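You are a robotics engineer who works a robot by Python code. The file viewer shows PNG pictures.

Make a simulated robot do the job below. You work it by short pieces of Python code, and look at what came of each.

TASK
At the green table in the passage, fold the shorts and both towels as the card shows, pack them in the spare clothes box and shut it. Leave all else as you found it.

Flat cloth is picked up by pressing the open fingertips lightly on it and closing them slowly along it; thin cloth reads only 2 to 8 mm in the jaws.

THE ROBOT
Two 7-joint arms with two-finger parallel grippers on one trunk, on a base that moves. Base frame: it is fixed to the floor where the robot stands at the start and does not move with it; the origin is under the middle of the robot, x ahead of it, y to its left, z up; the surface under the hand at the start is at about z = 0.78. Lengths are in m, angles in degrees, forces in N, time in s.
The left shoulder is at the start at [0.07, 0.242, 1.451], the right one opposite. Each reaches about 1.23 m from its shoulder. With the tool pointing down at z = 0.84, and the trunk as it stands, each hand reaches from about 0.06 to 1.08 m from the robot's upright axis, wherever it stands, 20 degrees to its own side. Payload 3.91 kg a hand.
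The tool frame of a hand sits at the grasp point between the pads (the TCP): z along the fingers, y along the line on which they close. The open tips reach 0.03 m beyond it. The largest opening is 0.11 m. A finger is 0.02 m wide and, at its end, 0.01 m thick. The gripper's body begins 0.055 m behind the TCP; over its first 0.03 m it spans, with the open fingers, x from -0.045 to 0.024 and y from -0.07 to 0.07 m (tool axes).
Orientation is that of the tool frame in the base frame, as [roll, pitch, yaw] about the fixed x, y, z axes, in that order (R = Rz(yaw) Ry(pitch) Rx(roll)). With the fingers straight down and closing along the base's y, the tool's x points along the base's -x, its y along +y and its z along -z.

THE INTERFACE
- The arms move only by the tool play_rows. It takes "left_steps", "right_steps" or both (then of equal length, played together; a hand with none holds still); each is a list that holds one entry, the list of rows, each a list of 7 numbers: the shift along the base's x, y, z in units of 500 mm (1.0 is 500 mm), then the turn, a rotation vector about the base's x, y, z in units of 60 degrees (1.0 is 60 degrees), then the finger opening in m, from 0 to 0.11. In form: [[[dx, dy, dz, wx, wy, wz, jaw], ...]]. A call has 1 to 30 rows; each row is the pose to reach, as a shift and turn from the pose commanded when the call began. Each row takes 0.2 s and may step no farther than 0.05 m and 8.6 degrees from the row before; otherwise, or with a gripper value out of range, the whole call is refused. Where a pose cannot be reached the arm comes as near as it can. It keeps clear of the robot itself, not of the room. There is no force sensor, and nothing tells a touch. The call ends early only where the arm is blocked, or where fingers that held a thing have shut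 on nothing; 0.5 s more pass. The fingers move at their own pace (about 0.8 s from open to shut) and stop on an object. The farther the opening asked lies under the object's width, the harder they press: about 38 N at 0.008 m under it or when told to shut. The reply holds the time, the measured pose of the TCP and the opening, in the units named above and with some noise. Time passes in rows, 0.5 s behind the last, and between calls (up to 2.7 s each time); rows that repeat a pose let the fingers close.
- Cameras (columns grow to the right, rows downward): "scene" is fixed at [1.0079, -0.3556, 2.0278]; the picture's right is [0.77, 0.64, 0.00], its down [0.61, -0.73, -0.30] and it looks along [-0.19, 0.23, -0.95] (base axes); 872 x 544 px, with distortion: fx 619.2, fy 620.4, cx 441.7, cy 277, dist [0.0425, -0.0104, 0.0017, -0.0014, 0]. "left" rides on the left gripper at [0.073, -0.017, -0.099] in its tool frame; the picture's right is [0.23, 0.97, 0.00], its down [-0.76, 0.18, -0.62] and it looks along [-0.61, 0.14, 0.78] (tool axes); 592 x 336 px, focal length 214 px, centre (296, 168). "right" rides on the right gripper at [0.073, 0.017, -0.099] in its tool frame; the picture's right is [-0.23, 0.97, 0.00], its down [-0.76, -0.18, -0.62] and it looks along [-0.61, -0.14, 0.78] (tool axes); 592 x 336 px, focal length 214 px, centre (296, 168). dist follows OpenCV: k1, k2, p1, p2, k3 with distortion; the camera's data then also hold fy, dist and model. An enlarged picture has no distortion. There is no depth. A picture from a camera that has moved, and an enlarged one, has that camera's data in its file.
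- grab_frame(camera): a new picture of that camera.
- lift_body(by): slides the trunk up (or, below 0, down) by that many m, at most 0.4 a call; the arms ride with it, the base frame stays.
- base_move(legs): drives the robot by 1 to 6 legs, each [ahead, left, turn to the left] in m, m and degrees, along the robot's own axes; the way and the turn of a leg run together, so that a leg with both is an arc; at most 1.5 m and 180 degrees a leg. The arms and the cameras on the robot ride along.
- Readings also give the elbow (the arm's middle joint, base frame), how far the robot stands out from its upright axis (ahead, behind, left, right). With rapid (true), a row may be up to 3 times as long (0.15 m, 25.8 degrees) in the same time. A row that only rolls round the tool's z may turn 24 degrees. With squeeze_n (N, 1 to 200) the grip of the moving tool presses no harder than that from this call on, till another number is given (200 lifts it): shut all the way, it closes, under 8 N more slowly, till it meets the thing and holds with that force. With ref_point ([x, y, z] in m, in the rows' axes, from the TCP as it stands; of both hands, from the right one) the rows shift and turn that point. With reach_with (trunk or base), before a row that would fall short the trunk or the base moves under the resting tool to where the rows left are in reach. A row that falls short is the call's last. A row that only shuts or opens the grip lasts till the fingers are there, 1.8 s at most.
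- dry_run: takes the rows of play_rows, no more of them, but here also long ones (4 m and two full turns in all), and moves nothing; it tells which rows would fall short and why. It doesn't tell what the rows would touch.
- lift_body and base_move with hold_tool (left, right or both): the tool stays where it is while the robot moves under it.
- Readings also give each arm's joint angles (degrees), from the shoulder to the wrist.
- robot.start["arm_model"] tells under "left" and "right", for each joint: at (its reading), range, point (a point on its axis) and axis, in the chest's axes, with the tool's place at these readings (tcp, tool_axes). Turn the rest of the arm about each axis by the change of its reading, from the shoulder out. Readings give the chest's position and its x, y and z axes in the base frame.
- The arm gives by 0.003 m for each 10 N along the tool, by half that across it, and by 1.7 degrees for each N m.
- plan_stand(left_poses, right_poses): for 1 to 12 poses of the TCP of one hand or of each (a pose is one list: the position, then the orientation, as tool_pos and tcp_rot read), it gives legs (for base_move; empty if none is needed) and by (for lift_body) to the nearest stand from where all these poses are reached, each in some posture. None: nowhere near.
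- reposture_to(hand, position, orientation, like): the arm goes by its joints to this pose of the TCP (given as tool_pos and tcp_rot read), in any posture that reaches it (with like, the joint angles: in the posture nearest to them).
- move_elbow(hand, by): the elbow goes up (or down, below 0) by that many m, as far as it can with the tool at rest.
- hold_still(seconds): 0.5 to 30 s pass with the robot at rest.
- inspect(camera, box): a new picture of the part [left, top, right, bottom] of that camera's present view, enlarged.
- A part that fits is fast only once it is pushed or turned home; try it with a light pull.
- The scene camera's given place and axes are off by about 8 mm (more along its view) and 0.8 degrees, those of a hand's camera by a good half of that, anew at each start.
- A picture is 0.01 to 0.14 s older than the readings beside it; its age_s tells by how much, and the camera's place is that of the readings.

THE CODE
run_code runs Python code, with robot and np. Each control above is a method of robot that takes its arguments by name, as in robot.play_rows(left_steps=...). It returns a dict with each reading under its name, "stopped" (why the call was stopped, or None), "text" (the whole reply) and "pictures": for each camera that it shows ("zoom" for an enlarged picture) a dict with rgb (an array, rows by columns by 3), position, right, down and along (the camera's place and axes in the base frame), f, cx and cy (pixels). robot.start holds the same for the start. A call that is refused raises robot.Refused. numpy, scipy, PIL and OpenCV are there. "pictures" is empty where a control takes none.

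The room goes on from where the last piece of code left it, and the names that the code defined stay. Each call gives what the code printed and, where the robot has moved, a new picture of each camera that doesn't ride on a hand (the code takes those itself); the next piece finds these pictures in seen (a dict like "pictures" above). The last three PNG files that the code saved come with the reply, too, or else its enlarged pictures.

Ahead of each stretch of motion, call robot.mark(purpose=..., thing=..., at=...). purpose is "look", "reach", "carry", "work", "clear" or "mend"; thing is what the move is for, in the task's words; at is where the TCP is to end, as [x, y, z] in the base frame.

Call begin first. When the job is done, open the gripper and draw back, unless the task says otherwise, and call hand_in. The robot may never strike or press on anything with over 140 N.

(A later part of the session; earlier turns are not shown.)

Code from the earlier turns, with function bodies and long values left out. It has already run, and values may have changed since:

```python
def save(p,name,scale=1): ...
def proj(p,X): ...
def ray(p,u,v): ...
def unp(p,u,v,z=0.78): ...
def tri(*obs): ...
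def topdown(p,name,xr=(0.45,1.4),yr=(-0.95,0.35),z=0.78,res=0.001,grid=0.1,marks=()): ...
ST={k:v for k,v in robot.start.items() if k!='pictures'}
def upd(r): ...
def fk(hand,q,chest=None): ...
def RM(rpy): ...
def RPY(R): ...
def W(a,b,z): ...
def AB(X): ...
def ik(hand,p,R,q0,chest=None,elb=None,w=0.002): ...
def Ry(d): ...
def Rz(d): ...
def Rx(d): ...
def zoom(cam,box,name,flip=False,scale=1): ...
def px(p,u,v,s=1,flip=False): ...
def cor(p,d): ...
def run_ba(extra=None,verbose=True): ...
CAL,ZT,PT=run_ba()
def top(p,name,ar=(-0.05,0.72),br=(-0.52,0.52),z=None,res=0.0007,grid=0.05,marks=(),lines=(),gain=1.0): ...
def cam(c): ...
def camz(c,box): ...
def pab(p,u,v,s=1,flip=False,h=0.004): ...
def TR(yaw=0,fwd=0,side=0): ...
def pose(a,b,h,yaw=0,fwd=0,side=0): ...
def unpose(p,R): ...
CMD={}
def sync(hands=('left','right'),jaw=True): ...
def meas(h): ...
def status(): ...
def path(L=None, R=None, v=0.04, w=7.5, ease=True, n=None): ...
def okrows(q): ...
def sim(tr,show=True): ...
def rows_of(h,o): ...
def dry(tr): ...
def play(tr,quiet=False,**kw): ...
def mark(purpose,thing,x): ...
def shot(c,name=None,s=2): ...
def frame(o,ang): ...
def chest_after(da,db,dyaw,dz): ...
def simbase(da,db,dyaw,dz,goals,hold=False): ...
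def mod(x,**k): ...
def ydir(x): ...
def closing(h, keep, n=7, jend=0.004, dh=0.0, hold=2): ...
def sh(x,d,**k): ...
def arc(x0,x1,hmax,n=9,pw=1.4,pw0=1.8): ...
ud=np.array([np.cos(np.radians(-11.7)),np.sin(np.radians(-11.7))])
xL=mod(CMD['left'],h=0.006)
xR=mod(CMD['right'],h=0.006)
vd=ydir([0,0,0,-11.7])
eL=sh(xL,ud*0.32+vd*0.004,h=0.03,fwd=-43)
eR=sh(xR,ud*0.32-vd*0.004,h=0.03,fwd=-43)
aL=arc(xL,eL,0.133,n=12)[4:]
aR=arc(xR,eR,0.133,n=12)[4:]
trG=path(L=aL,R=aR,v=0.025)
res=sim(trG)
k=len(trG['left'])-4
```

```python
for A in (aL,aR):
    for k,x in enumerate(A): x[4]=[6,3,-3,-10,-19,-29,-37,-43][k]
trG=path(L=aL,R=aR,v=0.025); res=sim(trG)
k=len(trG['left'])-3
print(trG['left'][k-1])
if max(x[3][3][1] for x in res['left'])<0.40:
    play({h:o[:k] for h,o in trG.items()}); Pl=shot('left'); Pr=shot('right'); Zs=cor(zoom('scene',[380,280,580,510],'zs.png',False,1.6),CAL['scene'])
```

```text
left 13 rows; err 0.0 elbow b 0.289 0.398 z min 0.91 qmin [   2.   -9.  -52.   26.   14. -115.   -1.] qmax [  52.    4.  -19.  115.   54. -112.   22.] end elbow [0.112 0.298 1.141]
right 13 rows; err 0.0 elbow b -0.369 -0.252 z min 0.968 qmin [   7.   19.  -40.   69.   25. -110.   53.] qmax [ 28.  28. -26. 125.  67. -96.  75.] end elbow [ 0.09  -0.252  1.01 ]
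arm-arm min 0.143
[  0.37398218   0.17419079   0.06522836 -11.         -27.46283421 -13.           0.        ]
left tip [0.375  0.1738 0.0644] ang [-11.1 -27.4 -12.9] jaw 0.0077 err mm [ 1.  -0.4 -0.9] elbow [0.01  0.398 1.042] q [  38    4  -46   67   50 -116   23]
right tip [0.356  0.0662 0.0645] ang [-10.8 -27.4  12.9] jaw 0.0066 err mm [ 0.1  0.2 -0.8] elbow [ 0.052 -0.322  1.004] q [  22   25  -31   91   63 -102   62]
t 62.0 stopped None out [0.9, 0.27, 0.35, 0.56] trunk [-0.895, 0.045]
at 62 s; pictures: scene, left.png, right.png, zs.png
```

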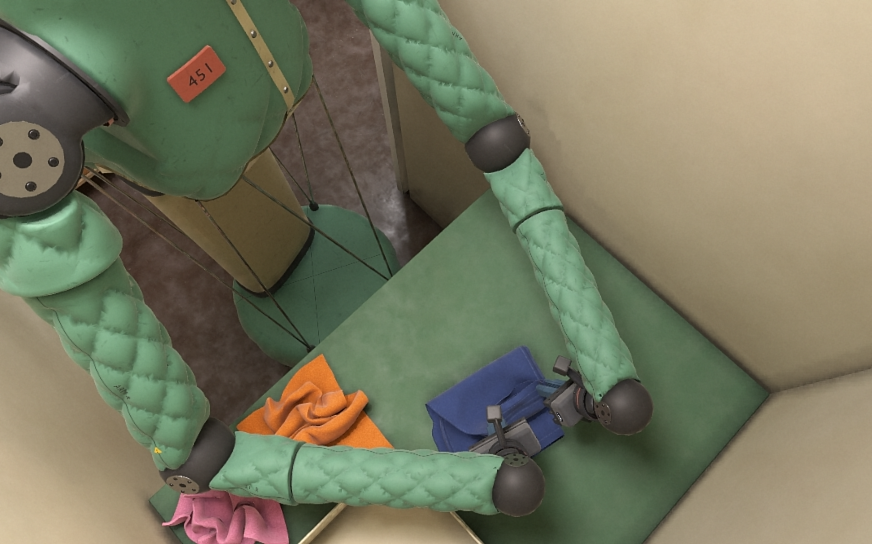

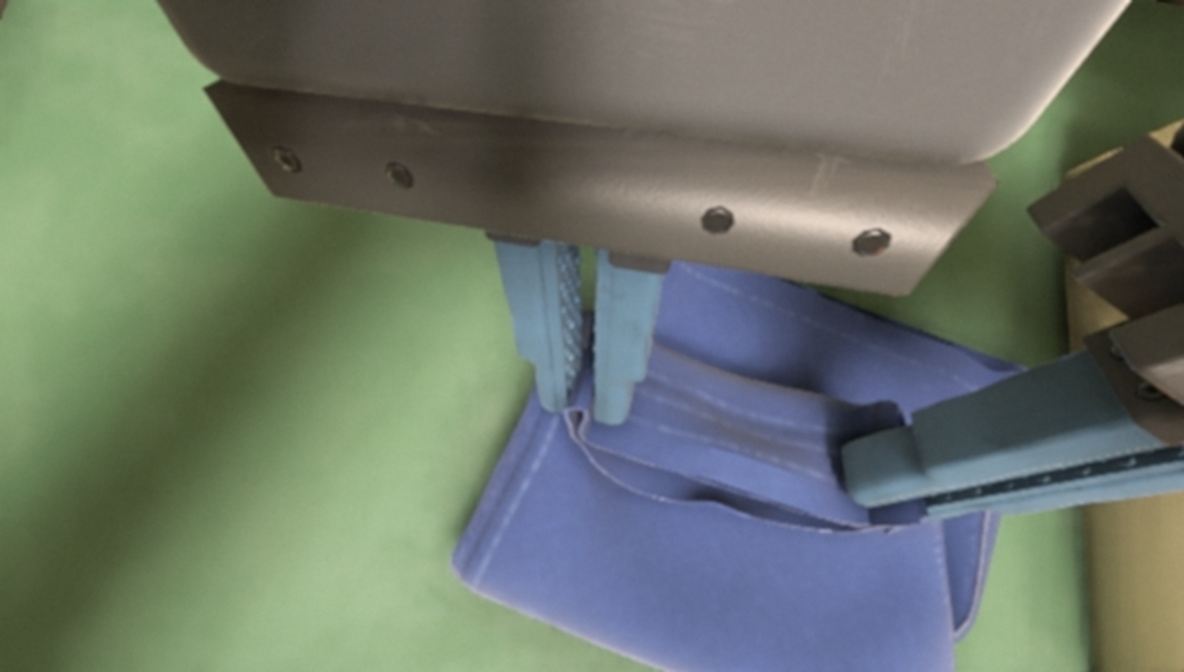

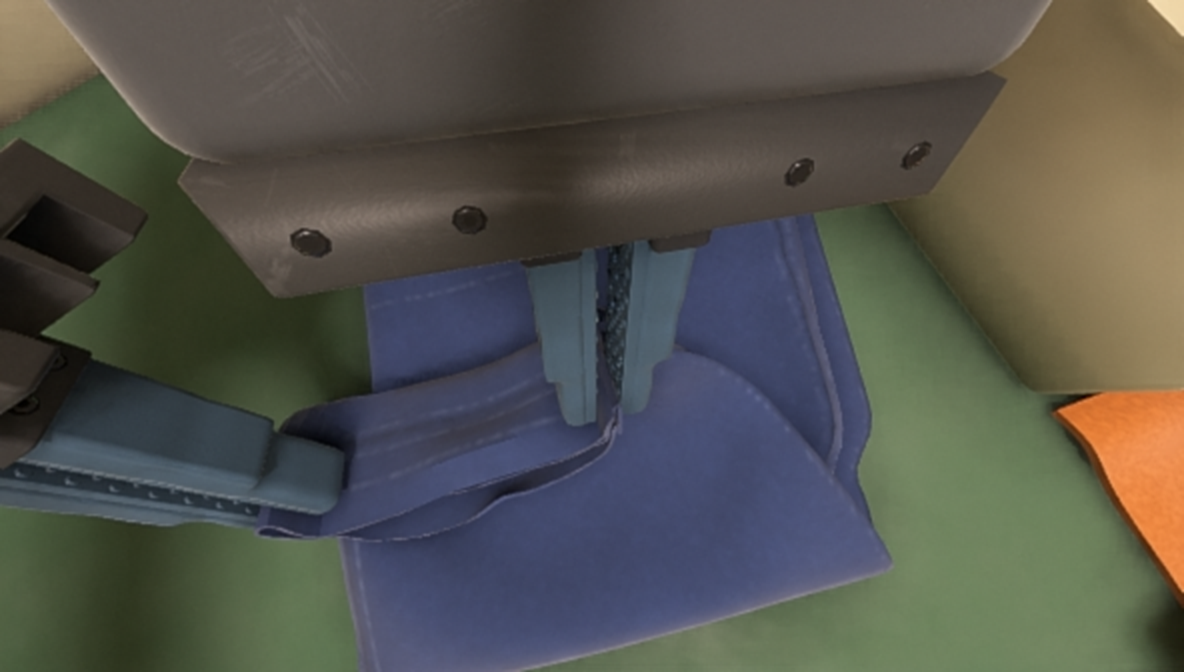

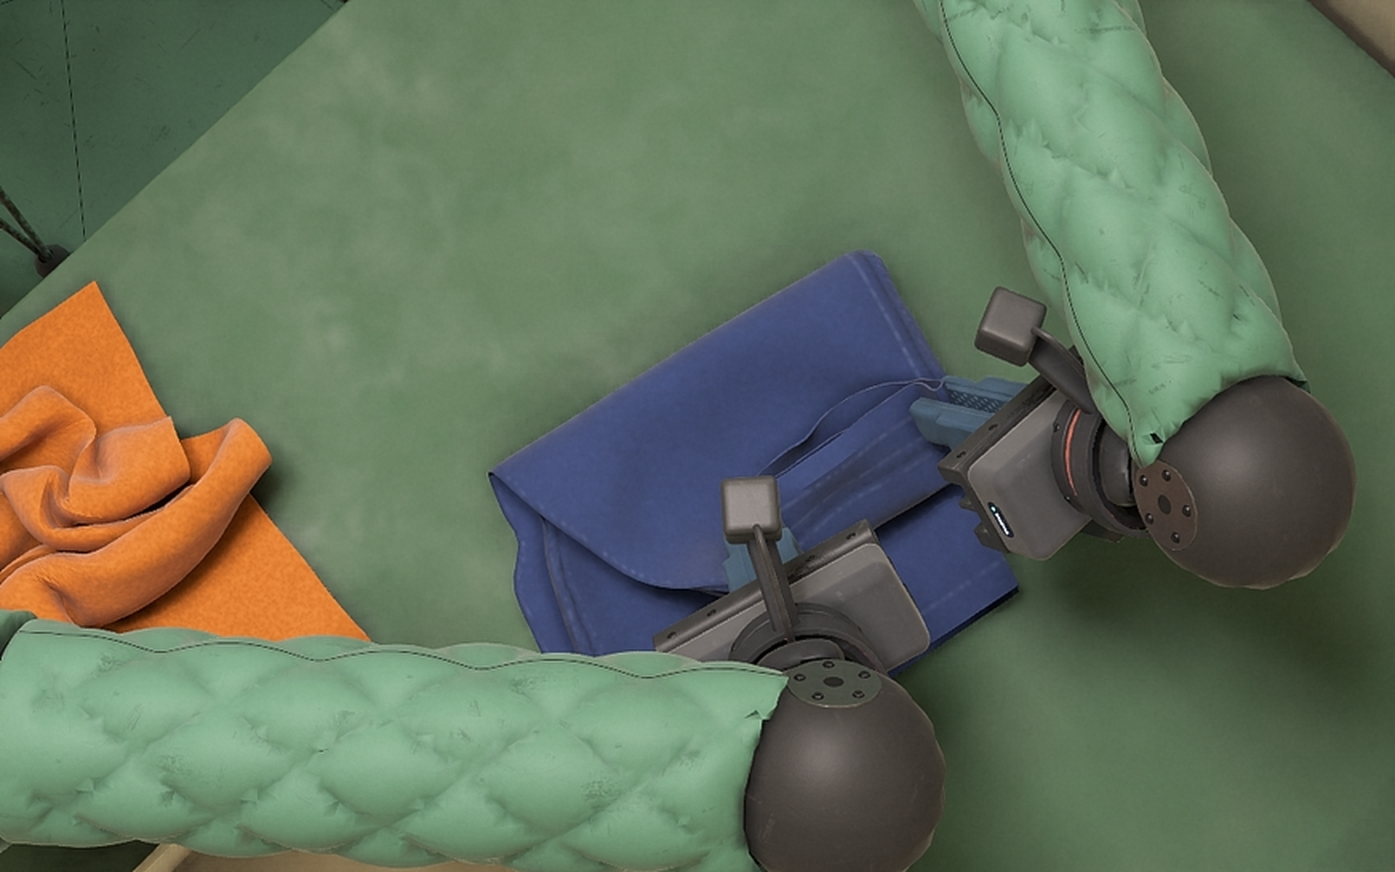

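```python
def uv_(x,o=(0.4666,0.1464)): d=np.array(x[:2])-o; return np.array([d@ud,d@vd]).round(4)
for n,(u,v,h) in dict(fL=(862,250,.015),fR=(489,472,.015),hemI=(1019,593,.008)).items(): x=pab(Zs,u,v,1.6,False,h); print(n,x.round(4),uv_(x))
for n,(u,v,h) in dict(fR=(892,568,.015)).items(): x=pab(Pr,u,v,2,True,h); print(n,x.round(4),uv_(x))
for n,(u,v,h) in dict(fL=(458,572,.015)).items(): x=pab(Pl,u,v,2,True,h); print(n,x.round(4),uv_(x))
print(uv_(CMD['left']),uv_(CMD['right']),uv_(eL),uv_(eR))
```

```text
fL [0.2909 0.2146 0.7945] [-0.1859  0.0312]
fR [ 0.2369 -0.0036  0.7945] [-0.1945 -0.1935]
hemI [0.4657 0.1454 0.7875] [-0.0007 -0.0011]
fR [ 0.2385 -0.0001  0.7945] [-0.1937 -0.1897]
fL [0.2948 0.2157 0.7945] [-0.1823  0.033 ]
[-0.0963  0.0084] [-0.0921 -0.1012] [-0.055   0.0083] [-0.0507 -0.1011]
at 62 s; pictures: none, as the robot has not moved
```

```python
l1=sh(CMD['left'],-ud*0.016,h=0.048,fwd=-27); r1=sh(CMD['right'],-ud*0.008,h=0.048,fwd=-36)
seqL=[(CMD['left']+l1)/2,l1,mod(l1,jaw=0.02),sh(l1,vd*0.006,jaw=0.034),sh(l1,vd*0.008+ud*0.012,jaw=0.036,dh=0.008),sh(l1,vd*0.008+ud*0.035,jaw=0.036,dh=0.022,fwd=-22),sh(l1,vd*0.01+ud*0.05,jaw=0.036,dh=0.04,fwd=-15)]
seqR=[(CMD['right']+r1)/2,r1,mod(r1,jaw=0.02),sh(r1,-vd*0.006,jaw=0.034),sh(r1,-vd*0.008+ud*0.012,jaw=0.036,dh=0.008),sh(r1,-vd*0.008+ud*0.035,jaw=0.036,dh=0.022,fwd=-31),sh(r1,-vd*0.01+ud*0.05,jaw=0.036,dh=0.04,fwd=-24)]
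t={'left':np.array(seqL),'right':np.array(seqR)}; res=sim(t); print([okrows(np.vstack([CMD[h],t[h]])) for h in t])
if max(x[3][3][1] for x in res['left'])<0.408:
    mark('clear','the shorts',seqR[-1]); play(t); Pl=shot('left'); Pr=shot('right'); Zs=cor(zoom('scene',[380,280,580,510],'zs.png',False,1.6),CAL['scene'])
```

```text
left 7 rows; err 0.0 elbow b 0.4 0.415 z min 1.032 qmin [  37.    4.  -46.   66.   47. -115.   20.] qmax [  39.    5.  -45.   71.   49. -108.   22.] end elbow [0.015 0.415 1.045]
right 7 rows; err 0.0 elbow b -0.325 -0.302 z min 0.999 qmin [  23.   23.  -30.   84.   62. -105.   59.] qmax [  25.   26.  -29.   89.   68. -102.   60.] end elbow [ 0.079 -0.325  1.018]
arm-arm min 0.15
[True, True]
at 62 s; pictures: none, as the robot has not moved
```

```python
l1=mod(l1,fwd=-25.5,side=-11)
seqL=[(CMD['left']+l1)/2,l1,mod(l1,jaw=0.02),sh(l1,vd*0.006,jaw=0.034),sh(l1,vd*0.008+ud*0.012,jaw=0.036,dh=0.008),sh(l1,vd*0.008+ud*0.035,jaw=0.036,dh=0.022,fwd=-22,side=-8),sh(l1,vd*0.01+ud*0.05,jaw=0.036,dh=0.04,fwd=-15,side=-5)]
t={'left':np.array(seqL),'right':np.array(seqR)}; res=sim(t); print([okrows(np.vstack([CMD[h],t[h]])) for h in t])
if max(x[3][3][1] for x in res['left'])<0.408:
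    mark('clear','the shorts',seqR[-1]); play(t); Pl=shot('left'); Pr=shot('right'); Zs=cor(zoom('scene',[380,280,580,510],'zs.png',False,1.6),CAL['scene'])
```

```text
left 7 rows; err 0.0 elbow b 0.402 0.415 z min 1.031 qmin [  37.    4.  -49.   67.   43. -114.   21.] qmax [  41.    5.  -46.   72.   49. -109.   22.] end elbow [0.025 0.415 1.053]
right 7 rows; err 0.0 elbow b -0.325 -0.302 z min 0.999 qmin [  23.   23.  -30.   84.   62. -105.   59.] qmax [  25.   26.  -29.   89.   68. -102.   60.] end elbow [ 0.079 -0.325  1.018]
arm-arm min 0.149
[True, True]
at 62 s; pictures: none, as the robot has not moved
```

```python
l1=mod(l1,fwd=-25,side=-13,yaw=-10)
seqL=[(CMD['left']+l1)/2,l1,mod(l1,jaw=0.02),mod(l1,jaw=0.034),sh(l1,ud*0.012,jaw=0.036,dh=0.008,yaw=-7),sh(l1,ud*0.035,jaw=0.036,dh=0.022,fwd=-22,yaw=-3),sh(l1,ud*0.05,jaw=0.036,dh=0.04,fwd=-16,yaw=1)]
t={'left':np.array(seqL),'right':np.array(seqR)}; res=sim(t); print([okrows(np.vstack([CMD[h],t[h]])) for h in t])
if max(x[3][3][1] for x in res['left'])<0.409:
    mark('clear','the shorts',seqR[-1]); play(t); Pl=shot('left'); Pr=shot('right'); Zs=cor(zoom('scene',[380,280,580,510],'zs.png',False,1.6),CAL['scene'])
```

```text
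left 7 rows; err 0.0 elbow b 0.399 0.408 z min 1.027 qmin [  36.    4.  -46.   68.   46. -114.   23.] qmax [  38.    5.  -42.   73.   49. -107.   31.] end elbow [0.003 0.404 1.032]
right 7 rows; err 0.0 elbow b -0.325 -0.302 z min 0.999 qmin [  23.   23.  -30.   84.   62. -105.   59.] qmax [  25.   26.  -29.   89.   68. -102.   60.] end elbow [ 0.079 -0.325  1.018]
arm-arm min 0.15
[True, True]
time_s: 64.6
left_tool_pos: [1.0273, -0.1121, 0.8537]
left_tcp_rot: [-167.1, -25.0, 165.5]
left_gripper_width: 0.0366
left_joint angles: [35.9, 5.1, -46.0, 70.7, 49.0, -112.7, 24.0]
left_elbow: [0.666, 0.152, 1.028]
right_tool_pos: [1.0102, -0.2334, 0.8522]
right_tcp_rot: [166.6, -36.1, 164.4]
right_gripper_width: 0.0366
right_joint angles: [23.9, 26.1, -32.8, 85.4, 71.0, -102.2, 61.3]
right_elbow: [0.678, -0.583, 1.012]
left joints allow a turn about the tool's z of: [200.0, -150.0]
right joints allow a turn about the tool's z of: [110.0, -230.0]
trunk travel left (down, up): [-0.896, 0.044]
robot x, y, heading: [0.3072, -0.1766, 9.4]
stands out: [0.88, 0.27, 0.36, 0.56]
chest position: [0.3205, -0.1778, 1.4504]
chest axes: [[0.9862, 0.1652, -0.009], [-0.1652, 0.9863, 0.0024], [0.0092, -0.0009, 1.0]]
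stopped in row 6 (left hand): the arm was blocked; the commanded pose is now the measured one
left tip [0.3582 0.1695 0.0477] ang [ -9.7 -25.  -12.9] jaw 0.0366 err mm [-49.1   2.2 -40.3] elbow [-0.01   0.407  1.028] q [  36    5  -46   71   49 -113   24]
right tip [0.3489 0.0617 0.0491] ang [-10.8 -36.1  13.4] jaw 0.0366 err mm [-46.1  14.1 -38.9] elbow [ 0.062 -0.324  1.012] q [  24   26  -33   85   71 -102   61]
t 64.6 stopped stopped in row 6 (left hand): the arm was blocked; the commanded pose is now the measured one out [0.88, 0.27, 0.36, 0.56] trunk [-0.896, 0.044]
Traceback (most recent call last):
  File "code41", line 6, in <module>
    mark('clear','the shorts',seqR[-1]); play(t); Pl=shot('left'); Pr=shot('right'); Zs=cor(zoom('scene',[380,280,580,510],'zs.png',False,1.6),CAL['scene'])
                                         ~~~~^^^
  File "code12", line 66, in play
    print(r['text']); status(); raise RuntimeError('stopped')
                                ^^^^^^^^^^^^^^^^^^^^^^^^^^^^^
RuntimeError: stopped
at 65 s; pictures: scene
```

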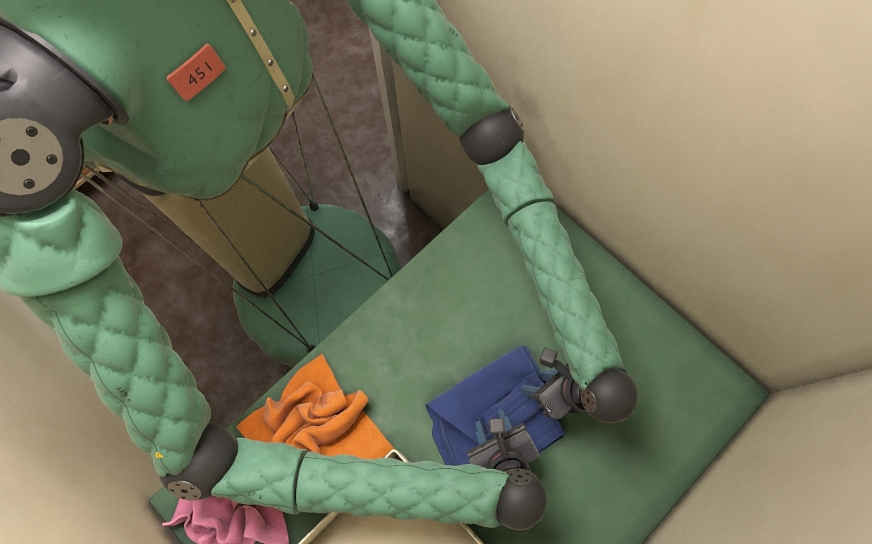

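```python
sync(); Pl=shot('left'); Pr=shot('right'); Zs=cor(zoom('scene',[420,320,660,540],'zs.png',False,1.6),CAL['scene'])
for i in range(4,7):
    pl,Rl=pose(*seqL[i][:6]); pr,Rr=pose(*seqR[i][:6])
    g=np.array([[x,y,z] for x in np.linspace(-.03,.024,5) for y in np.linspace(-.055,.055,9) for z in (-.055,-.07,-.1)])
    print(i,np.linalg.norm((g@Rl.T+pl)[:,None]-(g@Rr.T+pr)[None],axis=-1).min())
```

```text
4 0.05234168991338425
5 0.05356027996103483
6 0.05508091774606644
at 65 s; pictures: left.png, right.png, zs.png
```

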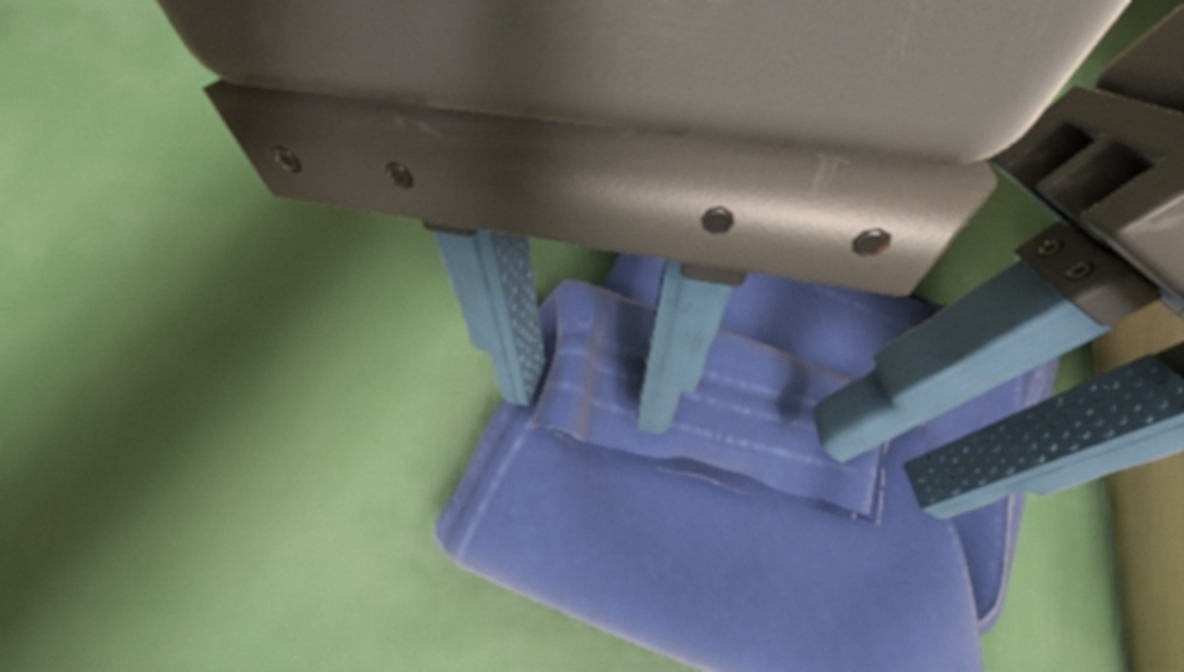

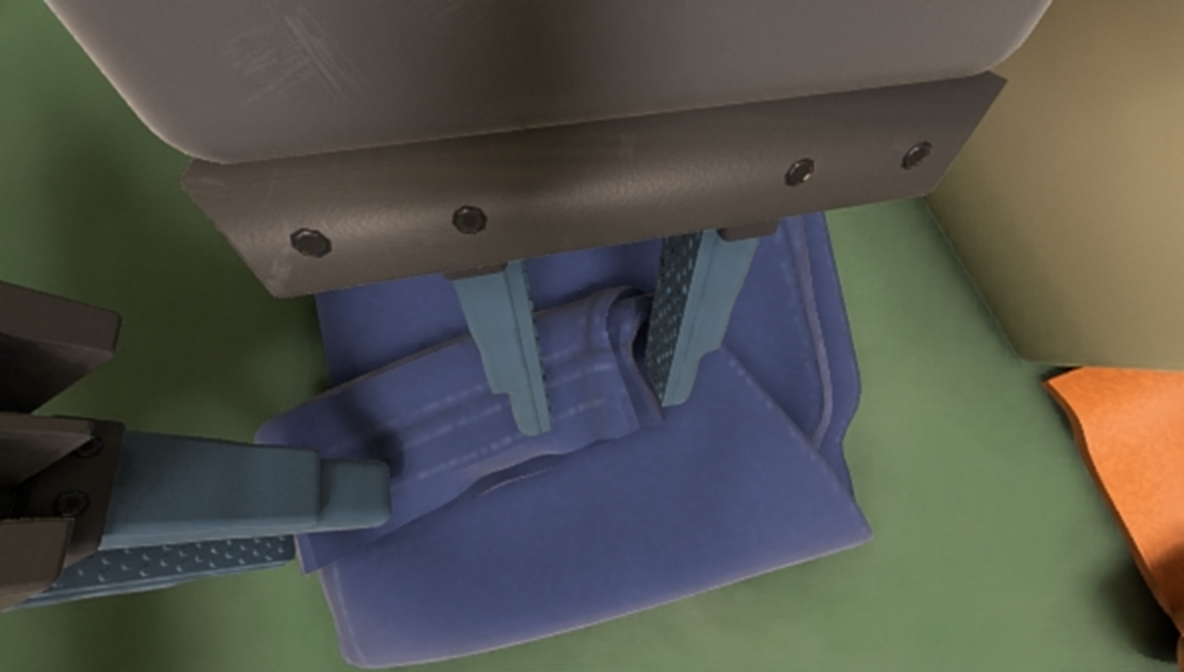

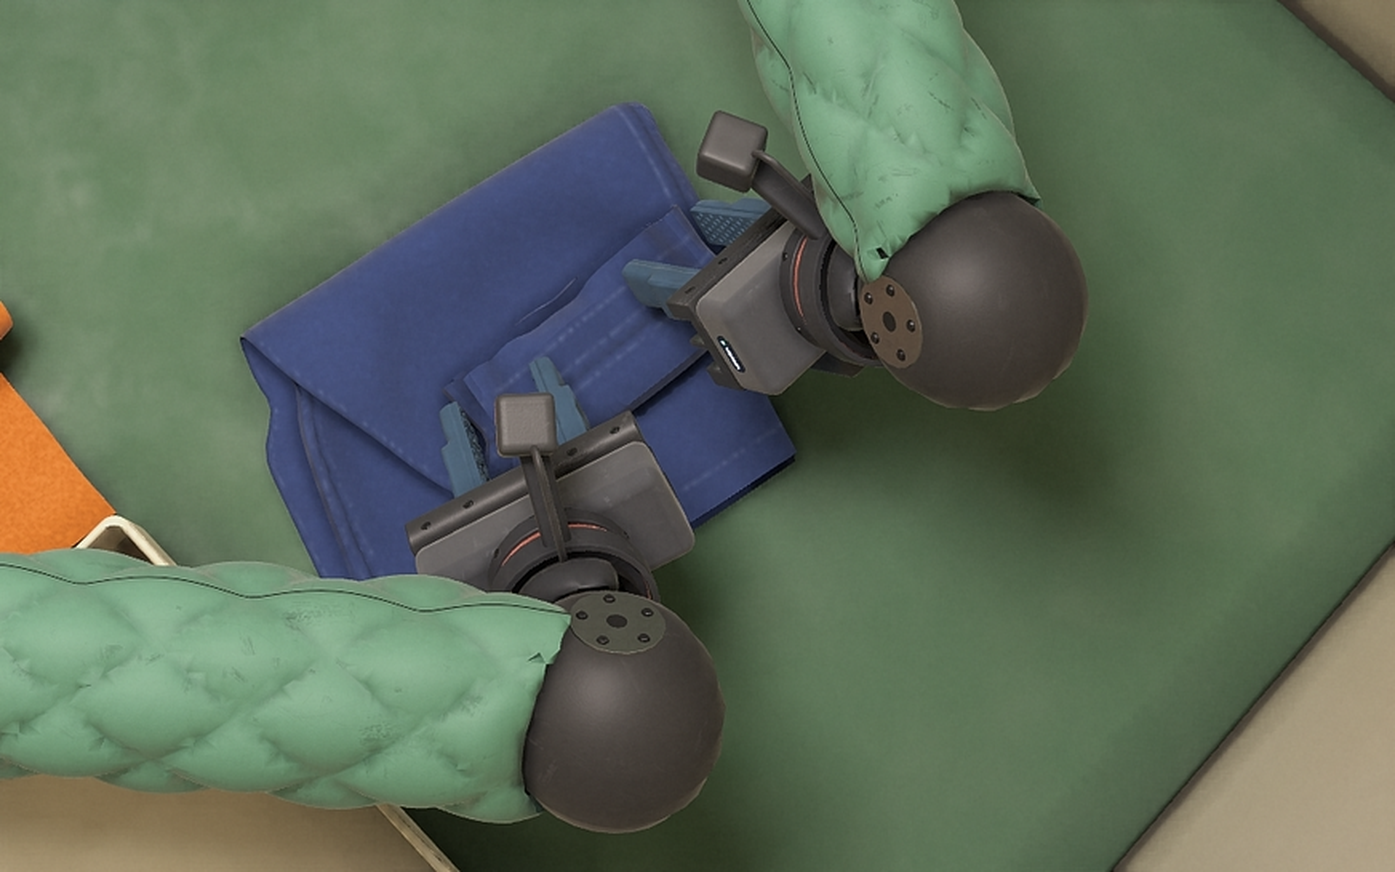

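```python
def T3(*obs):
    X,e=tri(*[(p,*px(p,u,v,s,f)) for p,u,v,s,f in obs]); x=AB(X); x[2]-=ZT; return x.round(4),np.round(np.array(e)*1000,1)
for n,o in dict(flapL=[(Pl,535,426,2,1),(Zs,678,206,1.6,0),(Pr,305,570,2,1)],flapR=[(Pl,880,522,2,1),(Zs,443,388,1.6,0),(Pr,662,420,2,1)],foldR=[(Zs,241,340,1.6,0),(Pr,872,539,2,1)],mid=[(Pl,668,462,2,1),(Pr,482,490,2,1)],turnL=[(Pl,565,282,2,1),(Pr,258,432,2,1)]).items():
    x,e=T3(*o); print(n,x,e,uv_(x))
def UV(u,v): return list(np.array([0.4666,0.1464])+u*ud+v*vd)
pL=[0.16,0.31,0.11,8,4,0,0.04]
L=[mod(CMD['left'],dh=0.03,da=0.015,db=-0.003,fwd=-17,yaw=-4),[0.32,0.22,0.10,6,-2,-6,0.04],pL]
R=[mod(CMD['right'],dh=0.02,da=0.005,fwd=-28,side=11,jaw=0.045),[*UV(-0.115,-0.09),0.07,-11.7,-14,6,0.06],[*UV(-0.142,-0.05),0.05,-11.7,0,0,0.07]]
t=path(L=L,R=R,v=0.035); res=sim(t); print(np.array([x[3][3] for x in res['left']]).round(3))
```

```text
flapL [0.344  0.1863 0.0481] [0.6 1.2 0.8] [-0.1281  0.0142]
flapR [0.3254 0.0478 0.0328] [0.9 1.7 1.1] [-0.1183 -0.1252]
foldR [ 0.2378 -0.0034  0.0124] [1.4 1.4] [-0.1937 -0.1931]
mid [0.3354 0.1293 0.0177] [1.5 1.5] [-0.125  -0.0434]
turnL [0.3985 0.1834 0.0412] [0.6 0.6] [-0.0742  0.0224]
left 11 rows; err 0.0 elbow b 0.407 0.587 z min 0.987 qmin [  14.    5.  -45.   71.   31. -111.   25.] qmax [  36.   31.  -42.  120.   48. -104.   45.] end elbow [-0.254  0.587  0.994]
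right 11 rows; err 0.0 elbow b -0.34 -0.308 z min 1.01 qmin [  24.   25.  -49.   86.   36. -102.   61.] qmax [ 26.  28. -33. 101.  69. -98.  75.] end elbow [ 0.072 -0.308  1.01 ]
arm-arm min 0.148
[[-0.004  0.407  1.028]
 [-0.017  0.416  1.021]
 [-0.046  0.438  1.007]
 [-0.082  0.466  0.996]
 [-0.109  0.489  0.991]
 [-0.132  0.507  0.988]
 [-0.156  0.526  0.987]
 [-0.182  0.544  0.987]
 [-0.21   0.561  0.988]
 [-0.239  0.578  0.992]
 [-0.254  0.587  0.994]]
at 65 s; pictures: none, as the robot has not moved
```

```python
for yaw,side,da,db,dh,fwd in [(0,-13,0.09,-0.02,0.04,-3),(5,-13,0.10,-0.02,0.04,0),(-5,-15,0.09,-0.02,0.04,-3),(10,-13,0.10,-0.01,0.045,0)]:
    L=[mod(CMD['left'],da=da*0.4,db=db*0.5,dh=dh*0.5,fwd=-25+(fwd+25)*0.3,yaw=-9.7+(yaw+9.7)*0.4),mod(CMD['left'],da=da,db=db,dh=dh,fwd=fwd,yaw=yaw,side=side)]
    t=path(L=L,v=0.03); res=sim(t); print(np.array([x[3][3][1] for x in res['left']]).round(3))
```

```text
left 5 rows; err 0.0 elbow b 0.4 0.404 z min 1.032 qmin [  37.    4.  -46.   69.   41. -111.   24.] qmax [ 38.   4. -44.  74.  48. -96.  28.] end elbow [0.005 0.404 1.035]
[0.402 0.4   0.401 0.402 0.404]
left 6 rows; err 0.0 elbow b 0.4 0.403 z min 1.03 qmin [  36.    4.  -45.   69.   38. -111.   25.] qmax [ 37.   4. -43.  75.  48. -93.  32.] end elbow [-0.     0.403  1.03 ]
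[0.403 0.4   0.4   0.4   0.402 0.403]
left 5 rows; err 0.0 elbow b 0.401 0.406 z min 1.033 qmin [  37.    4.  -46.   69.   43. -111.   23.] qmax [ 38.   4. -44.  73.  48. -96.  24.] end elbow [0.008 0.406 1.037]
[0.402 0.401 0.401 0.404 0.406]
left 6 rows; err 0.0 elbow b 0.403 0.406 z min 1.027 qmin [  36.    4.  -45.   69.   37. -111.   25.] qmax [ 37.   5. -42.  76.  48. -93.  37.] end elbow [-0.006  0.406  1.027]
[0.404 0.403 0.404 0.404 0.405 0.406]
at 65 s; pictures: none, as the robot has not moved
```

```python
L=[mod(CMD['left'],da=0.04,db=-0.015,dh=0.02,fwd=-19,yaw=-5,side=-15),mod(CMD['left'],da=0.105,db=-0.025,dh=0.04,fwd=-2,yaw=2,side=-15)]
R=[mod(CMD['right'],da=0.025,db=-0.022,dh=0.022,fwd=-27,side=13),mod(CMD['right'],da=0.045,db=-0.045,dh=0.05,fwd=-12,side=10)]
t=path(L=L,R=R,v=0.03); res=sim(t); print(np.array([x[3][3][1] for x in res['left']]).round(3))
if max(x[3][3][1] for x in res['left'])<0.404:
    mark('clear','the shorts',L[-1]); play(t)
    r=upd(robot.move_elbow(hand='left',by=-0.08)); status()
    Pl=shot('left'); Pr=shot('right'); Zs=cor(zoom('scene',[420,320,660,540],'zs.png',False,1.6),CAL['scene'])
```

```text
left 5 rows; err 0.0 elbow b 0.393 0.4 z min 1.032 qmin [  37.    3.  -45.   69.   41. -111.   24.] qmax [ 38.   4. -43.  72.  49. -93.  29.] end elbow [0.01  0.396 1.037]
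right 5 rows; err 0.0 elbow b -0.379 -0.329 z min 1.016 qmin [  25.   27.  -35.   86.   56. -101.   60.] qmax [ 25.  33. -33.  97.  70. -96.  61.] end elbow [ 0.076 -0.379  1.042]
arm-arm min 0.155
[0.4   0.395 0.393 0.395 0.396]
time_s: 65.6
left_tool_pos: [1.0458, -0.1229, 0.8656]
left_tcp_rot: [-166.0, -22.3, 168.0]
left_gripper_width: 0.0366
left_joint angles: [38.8, 6.2, -49.4, 70.3, 53.8, -107.9, 27.8]
left_elbow: [0.683, 0.163, 1.045]
right_tool_pos: [1.0221, -0.2446, 0.8671]
right_tcp_rot: [166.5, -31.0, 164.5]
right_gripper_width: 0.0366
right_joint angles: [24.3, 27.8, -32.7, 88.1, 68.6, -100.7, 61.0]
right_elbow: [0.681, -0.598, 1.019]
left joints allow a turn about the tool's z of: [200.0, -150.0]
right joints allow a turn about the tool's z of: [120.0, -230.0]
trunk travel left (down, up): [-0.896, 0.044]
robot x, y, heading: [0.3072, -0.1768, 9.4]
stands out: [0.89, 0.27, 0.37, 0.58]
chest position: [0.321, -0.1766, 1.4504]
chest axes: [[0.9862, 0.1651, -0.0095], [-0.1651, 0.9863, 0.0015], [0.0096, 0.0, 1.0]]
stopped in row 3 (left hand): the arm was blocked; the commanded pose is now the measured one
left tip [0.3789 0.1589 0.0592] ang [ -7.2 -22.3 -14. ] jaw 0.0366 err mm [-84.2  14.5 -28.5] elbow [0.006 0.42  1.045] q [  39    6  -49   70   54 -108   28]
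right tip [0.3638 0.0512 0.0626] ang [-10.8 -31.   13.5] jaw 0.0366 err mm [-30.1  34.4 -36.5] elbow [ 0.067 -0.339  1.019] q [  24   28  -33   88   69 -101   61]
t 65.6 stopped stopped in row 3 (left hand): the arm was blocked; the commanded pose is now the measured one out [0.89, 0.27, 0.37, 0.58] trunk [-0.896, 0.044]
Traceback (most recent call last):
  File "code45", line 6, in <module>
    mark('clear','the shorts',L[-1]); play(t)
                                      ~~~~^^^
  File "code12", line 66, in play
    print(r['text']); status(); raise RuntimeError('stopped')
                                ^^^^^^^^^^^^^^^^^^^^^^^^^^^^^
RuntimeError: stopped
at 66 s; pictures: scene
```

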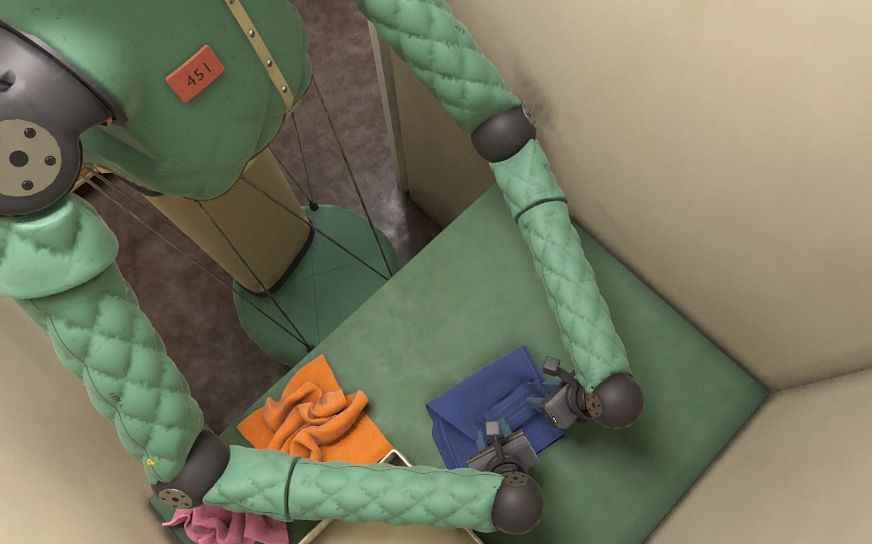

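```python
sync()
robot.mark(purpose='mend',thing='the left elbow, away from the wall',at=ST['left_tool_pos'])
r=upd(robot.move_elbow(hand='left',by=-0.06)); print(r['text'][-200:]); status()
r=upd(robot.move_elbow(hand='right',by=-0.05)); status()
Pl=shot('left'); Pr=shot('right')
```

```text
heading: [0.3073, -0.1768, 9.4]
stands out: [0.88, 0.27, 0.32, 0.58]
chest position: [0.3205, -0.178, 1.4505]
chest axes: [[0.9862, 0.1652, -0.009], [-0.1652, 0.9863, 0.0025], [0.0092, -0.0009, 1.0]]
left tip [0.3793 0.1586 0.059 ] ang [ -7.3 -22.  -14.3] jaw 0.0366 err mm [ 0.3 -0.3 -0.2] elbow [-0.023  0.343  1.008] q [  32   -2  -33   70   35 -116   19]
right tip [0.3629 0.0497 0.0619] ang [-10.8 -31.1  13.6] jaw 0.0366 err mm [-0.9 -1.4 -0.8] elbow [ 0.066 -0.339  1.019] q [  24   28  -33   88   69 -101   61]
t 66.8 stopped None out [0.88, 0.27, 0.32, 0.58] trunk [-0.896, 0.044]
left tip [0.3792 0.1584 0.0594] ang [ -7.3 -22.  -14.2] jaw 0.0366 err mm [ 0.3 -0.5  0.2] elbow [-0.023  0.343  1.009] q [  32   -2  -33   70   35 -116   19]
right tip [0.3628 0.0502 0.0621] ang [-10.8 -31.1  13.7] jaw 0.0366 err mm [-1.  -1.  -0.6] elbow [ 0.019 -0.267  0.972] q [  19   18  -18   88   55 -111   55]
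t 67.9 stopped None out [0.88, 0.27, 0.32, 0.48] trunk [-0.896, 0.044]
at 68 s; pictures: scene, left.png, right.png
```

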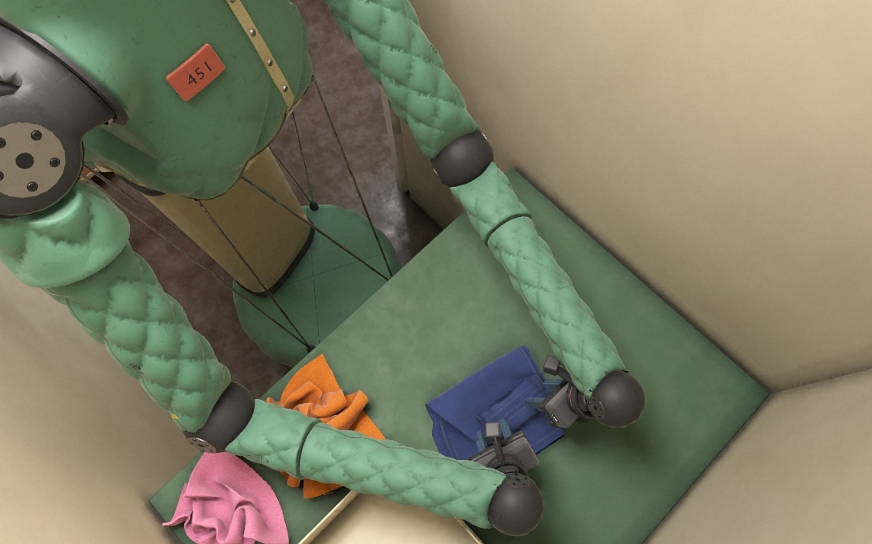

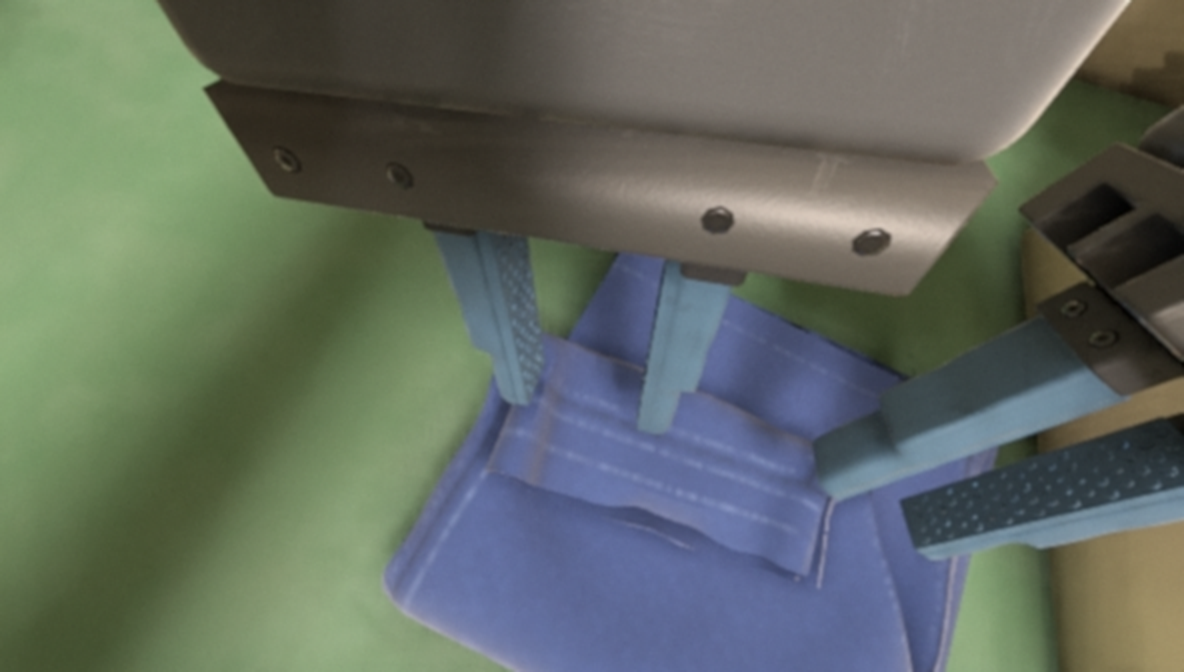

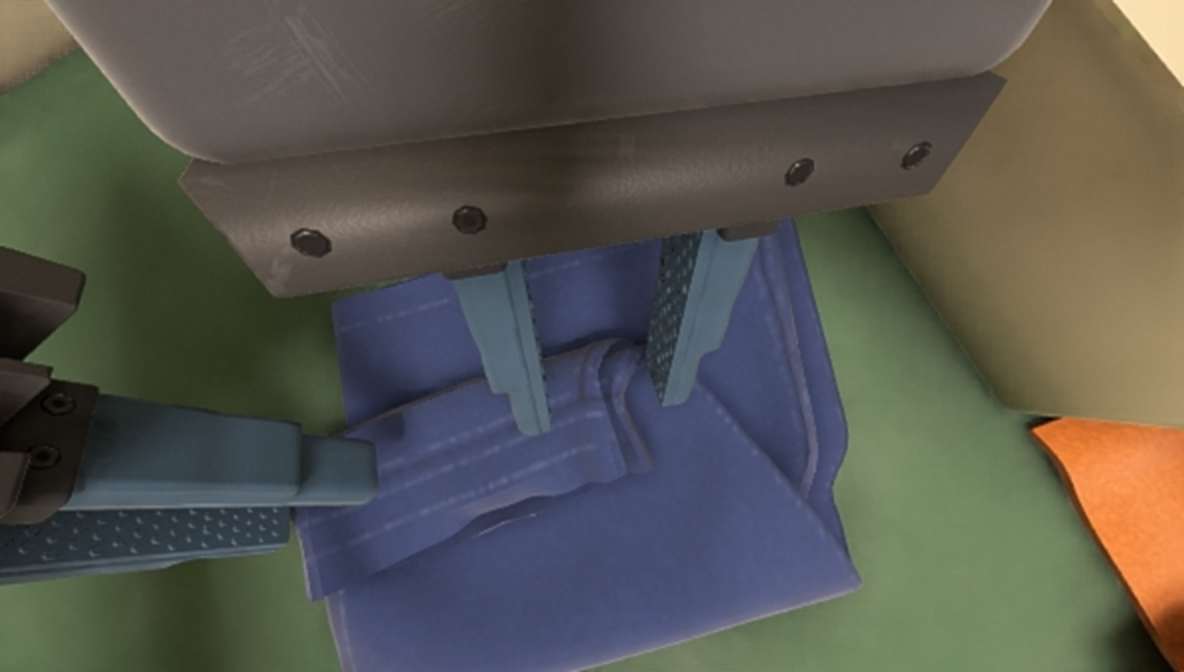

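```python
sync(jaw=False); CMD['left'][6]=CMD['right'][6]=0.036
xl=CMD['left'].copy(); xr=CMD['right'].copy()
oL=np.array([mod(xl,da=0.012*k,db=0.008*k,dh=0.008*k,fwd=xl[4]+7*k,yaw=xl[3]+2.5*k,side=xl[5]+1.5*k) for k in range(1,5)])
oR=np.array([mod(xr,da=-0.003*k,db=0.001*k,dh=0.004*k,fwd=xr[4]+7.6*k,side=xr[5]-2*k,jaw=0.036+0.008*k) for k in range(1,5)])
t={'left':oL,'right':oR}; res=sim(t); print([okrows(np.vstack([CMD[h],t[h]])) for h in t]); print(np.array([x[3][3][1] for x in res['left']]).round(3))
if max(x[3][3][1] for x in res['left'])<0.37:
    mark('clear','the shorts',oL[-1]); play(t)
    r=upd(robot.move_elbow(hand='left',by=-0.08)); status()
```

```text
left 4 rows; err 0.0 elbow b 0.354 0.381 z min 0.986 qmin [  28.   -1.  -34.   73.   23. -111.   19.] qmax [ 31.   3. -33.  84.  33. -97.  24.] end elbow [-0.06   0.381  0.986]
right 4 rows; err 0.0 elbow b -0.311 -0.276 z min 0.973 qmin [  16.   19.  -28.   92.   32. -108.   55.] qmax [  18.   23.  -20.  104.   50. -101.   58.] end elbow [ 0.    -0.311  0.974]
arm-arm min 0.159
[True, True]
[0.354 0.364 0.373 0.381]
at 68 s; pictures: none, as the robot has not moved
```

```python
oL=np.array([mod(xl,da=0.026*k,db=0.0,dh=0.005*k,fwd=xl[4]+7*k,yaw=xl[3]+2.5*k) for k in range(1,5)])
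t={'left':oL,'right':oR}; res=sim(t); print([okrows(np.vstack([CMD[h],t[h]])) for h in t]); print(np.array([x[3][3][1] for x in res['left']]).round(3))
if max(x[3][3][1] for x in res['left'])<0.36:
    mark('clear','the shorts',oL[-1]); play(t)
    r=upd(robot.move_elbow(hand='left',by=-0.08)); status()
```

```text
left 4 rows; err 0.0 elbow b 0.346 0.349 z min 1.008 qmin [  32.   -2.  -33.   70.   27. -109.   19.] qmax [ 32.  -1. -32.  73.  33. -91.  20.] end elbow [-0.019  0.349  1.008]
right 4 rows; err 0.0 elbow b -0.311 -0.276 z min 0.973 qmin [  16.   19.  -28.   92.   32. -108.   55.] qmax [  18.   23.  -20.  104.   50. -101.   58.] end elbow [ 0.    -0.311  0.974]
arm-arm min 0.156
[True, True]
[0.346 0.348 0.349 0.349]
left tip [0.4816 0.1586 0.0804] ang [  2.6   5.6 -14.2] jaw 0.0366 err mm [-1.6  0.1  1. ] elbow [-0.027  0.35   1.006] q [ 31  -1 -32  75  27 -92  21]
right tip [0.35   0.0538 0.0792] ang [-10.8  -0.7   5.4] jaw 0.0677 err mm [-0.8 -0.4  1.1] elbow [ 0.023 -0.346  0.996] q [ 19  27 -34 105  36 -99  64]
t 69.9 stopped None out [0.87, 0.27, 0.32, 0.57] trunk [-0.896, 0.044]
left tip [0.4816 0.1588 0.08  ] ang [  2.6   5.6 -14.3] jaw 0.0366 err mm [-1.6  0.4  0.6] elbow [-0.034  0.314  0.999] q [ 29  -5 -26  75  21 -94  16]
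right tip [0.3498 0.0535 0.0786] ang [-10.8  -0.7   5.4] jaw 0.0677 err mm [-1.  -0.7  0.5] elbow [ 0.023 -0.346  0.997] q [ 19  27 -34 105  36 -99  64]
t 70.9 stopped None out [0.87, 0.27, 0.31, 0.57] trunk [-0.896, 0.044]
at 71 s; pictures: scene
```

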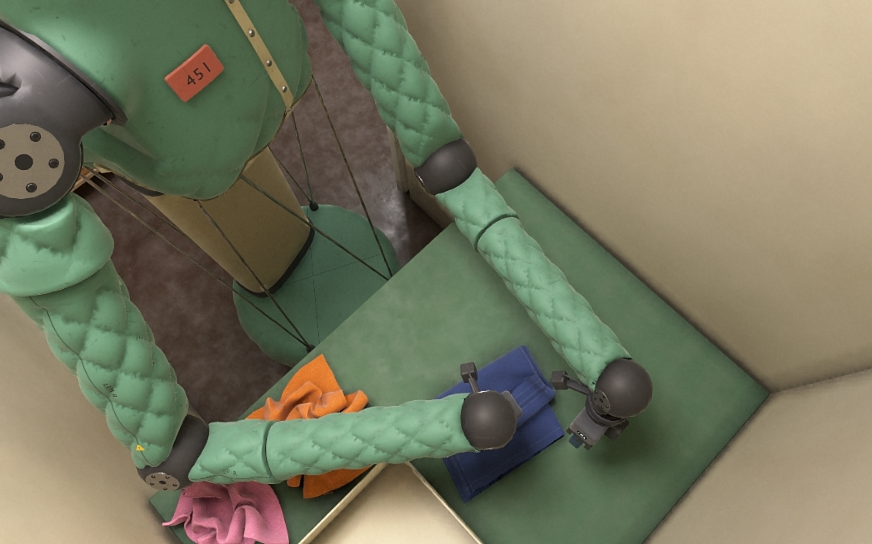

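```python
pL=[0.20,0.30,0.10,22,10,-4,0.04]
L=[[0.40,0.26,0.10,14,10,-8,0.04],pL]
gR=[*UV(-0.147,-0.053),0.05,-11.7,12,3,0.088]
R=[(CMD['right']+np.array(gR))/2+np.array([0,0,0.008,0,0,0,0]),gR]
t=path(L=L,R=R,v=0.04); res=sim(t); print(np.array([x[3][3][1] for x in res['left']]).round(3))
if max(x[3][3][1] for x in res['left'])<0.375 and min(x[3][3][1] for x in res['right'])>-0.38:
    mark('mend','the shorts\' waistband',gR); play(t)
    Pl=shot('left'); Pr=shot('right'); Zs=cor(zoom('scene',[420,320,660,540],'zs.png',False,1.6),CAL['scene'])
```

```text
left 10 rows; err 0.0 elbow b 0.324 0.392 z min 0.917 qmin [   2.   -4.  -25.   76.    8. -105.   18.] qmax [ 29.  10. -22. 118.  20. -93.  33.] end elbow [-0.299  0.392  0.917]
right 10 rows; err 0.0 elbow b -0.34 -0.303 z min 0.975 qmin [ 18.  23. -43. 104.  19. -98.  64.] qmax [ 19.  27. -35. 106.  35. -95.  71.] end elbow [ 0.01  -0.303  0.975]
arm-arm min 0.185
[0.324 0.341 0.356 0.365 0.371 0.377 0.382 0.386 0.39  0.392]
at 71 s; pictures: none, as the robot has not moved
```

```python
pL=[0.17,0.25,0.10,26,14,-8,0.04]
L=[[0.39,0.25,0.10,18,10,-12,0.04],pL]
t=path(L=L,R=R,v=0.04); res=sim(t); print(np.array([x[3][3][1] for x in res['left']]).round(3))
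if max(x[3][3][1] for x in res['left'])<0.378 and min(x[3][3][1] for x in res['right'])>-0.38:
    mark('mend','the shorts\' waistband',gR); play(t)
    Pl=shot('left'); Pr=shot('right'); Zs=cor(zoom('scene',[420,320,660,540],'zs.png',False,1.6),CAL['scene'])
```

```text
left 10 rows; err 0.0 elbow b 0.323 0.357 z min 0.911 qmin [ -4.  -4. -25.  77.   3. -99.  18.] qmax [ 28.   8. -22. 122.  20. -93.  37.] end elbow [-0.347  0.357  0.911]
right 10 rows; err 0.0 elbow b -0.339 -0.303 z min 0.975 qmin [ 18.  23. -43. 104.  19. -98.  64.] qmax [ 19.  27. -35. 106.  35. -95.  71.] end elbow [ 0.01  -0.303  0.975]
arm-arm min 0.154
[0.323 0.338 0.349 0.352 0.351 0.35  0.35  0.351 0.354 0.357]
left tip [0.1692 0.2501 0.101 ] ang [25.8 13.7 -7.9] jaw 0.0396 err mm [-0.8  0.1  1. ] elbow [-0.351  0.358  0.912] q [  -4    8  -24  123    4 -100   38]
right tip [0.3113 0.1239 0.0512] ang [-11.7  12.    3. ] jaw 0.0887 err mm [-0.6 -0.4  1.2] elbow [ 0.005 -0.304  0.974] q [ 18  23 -43 106  18 -96  71]
t 74.3 stopped None out [0.68, 0.27, 0.38, 0.52] trunk [-0.896, 0.044]
at 74 s; pictures: scene, left.png, right.png, zs.png
```

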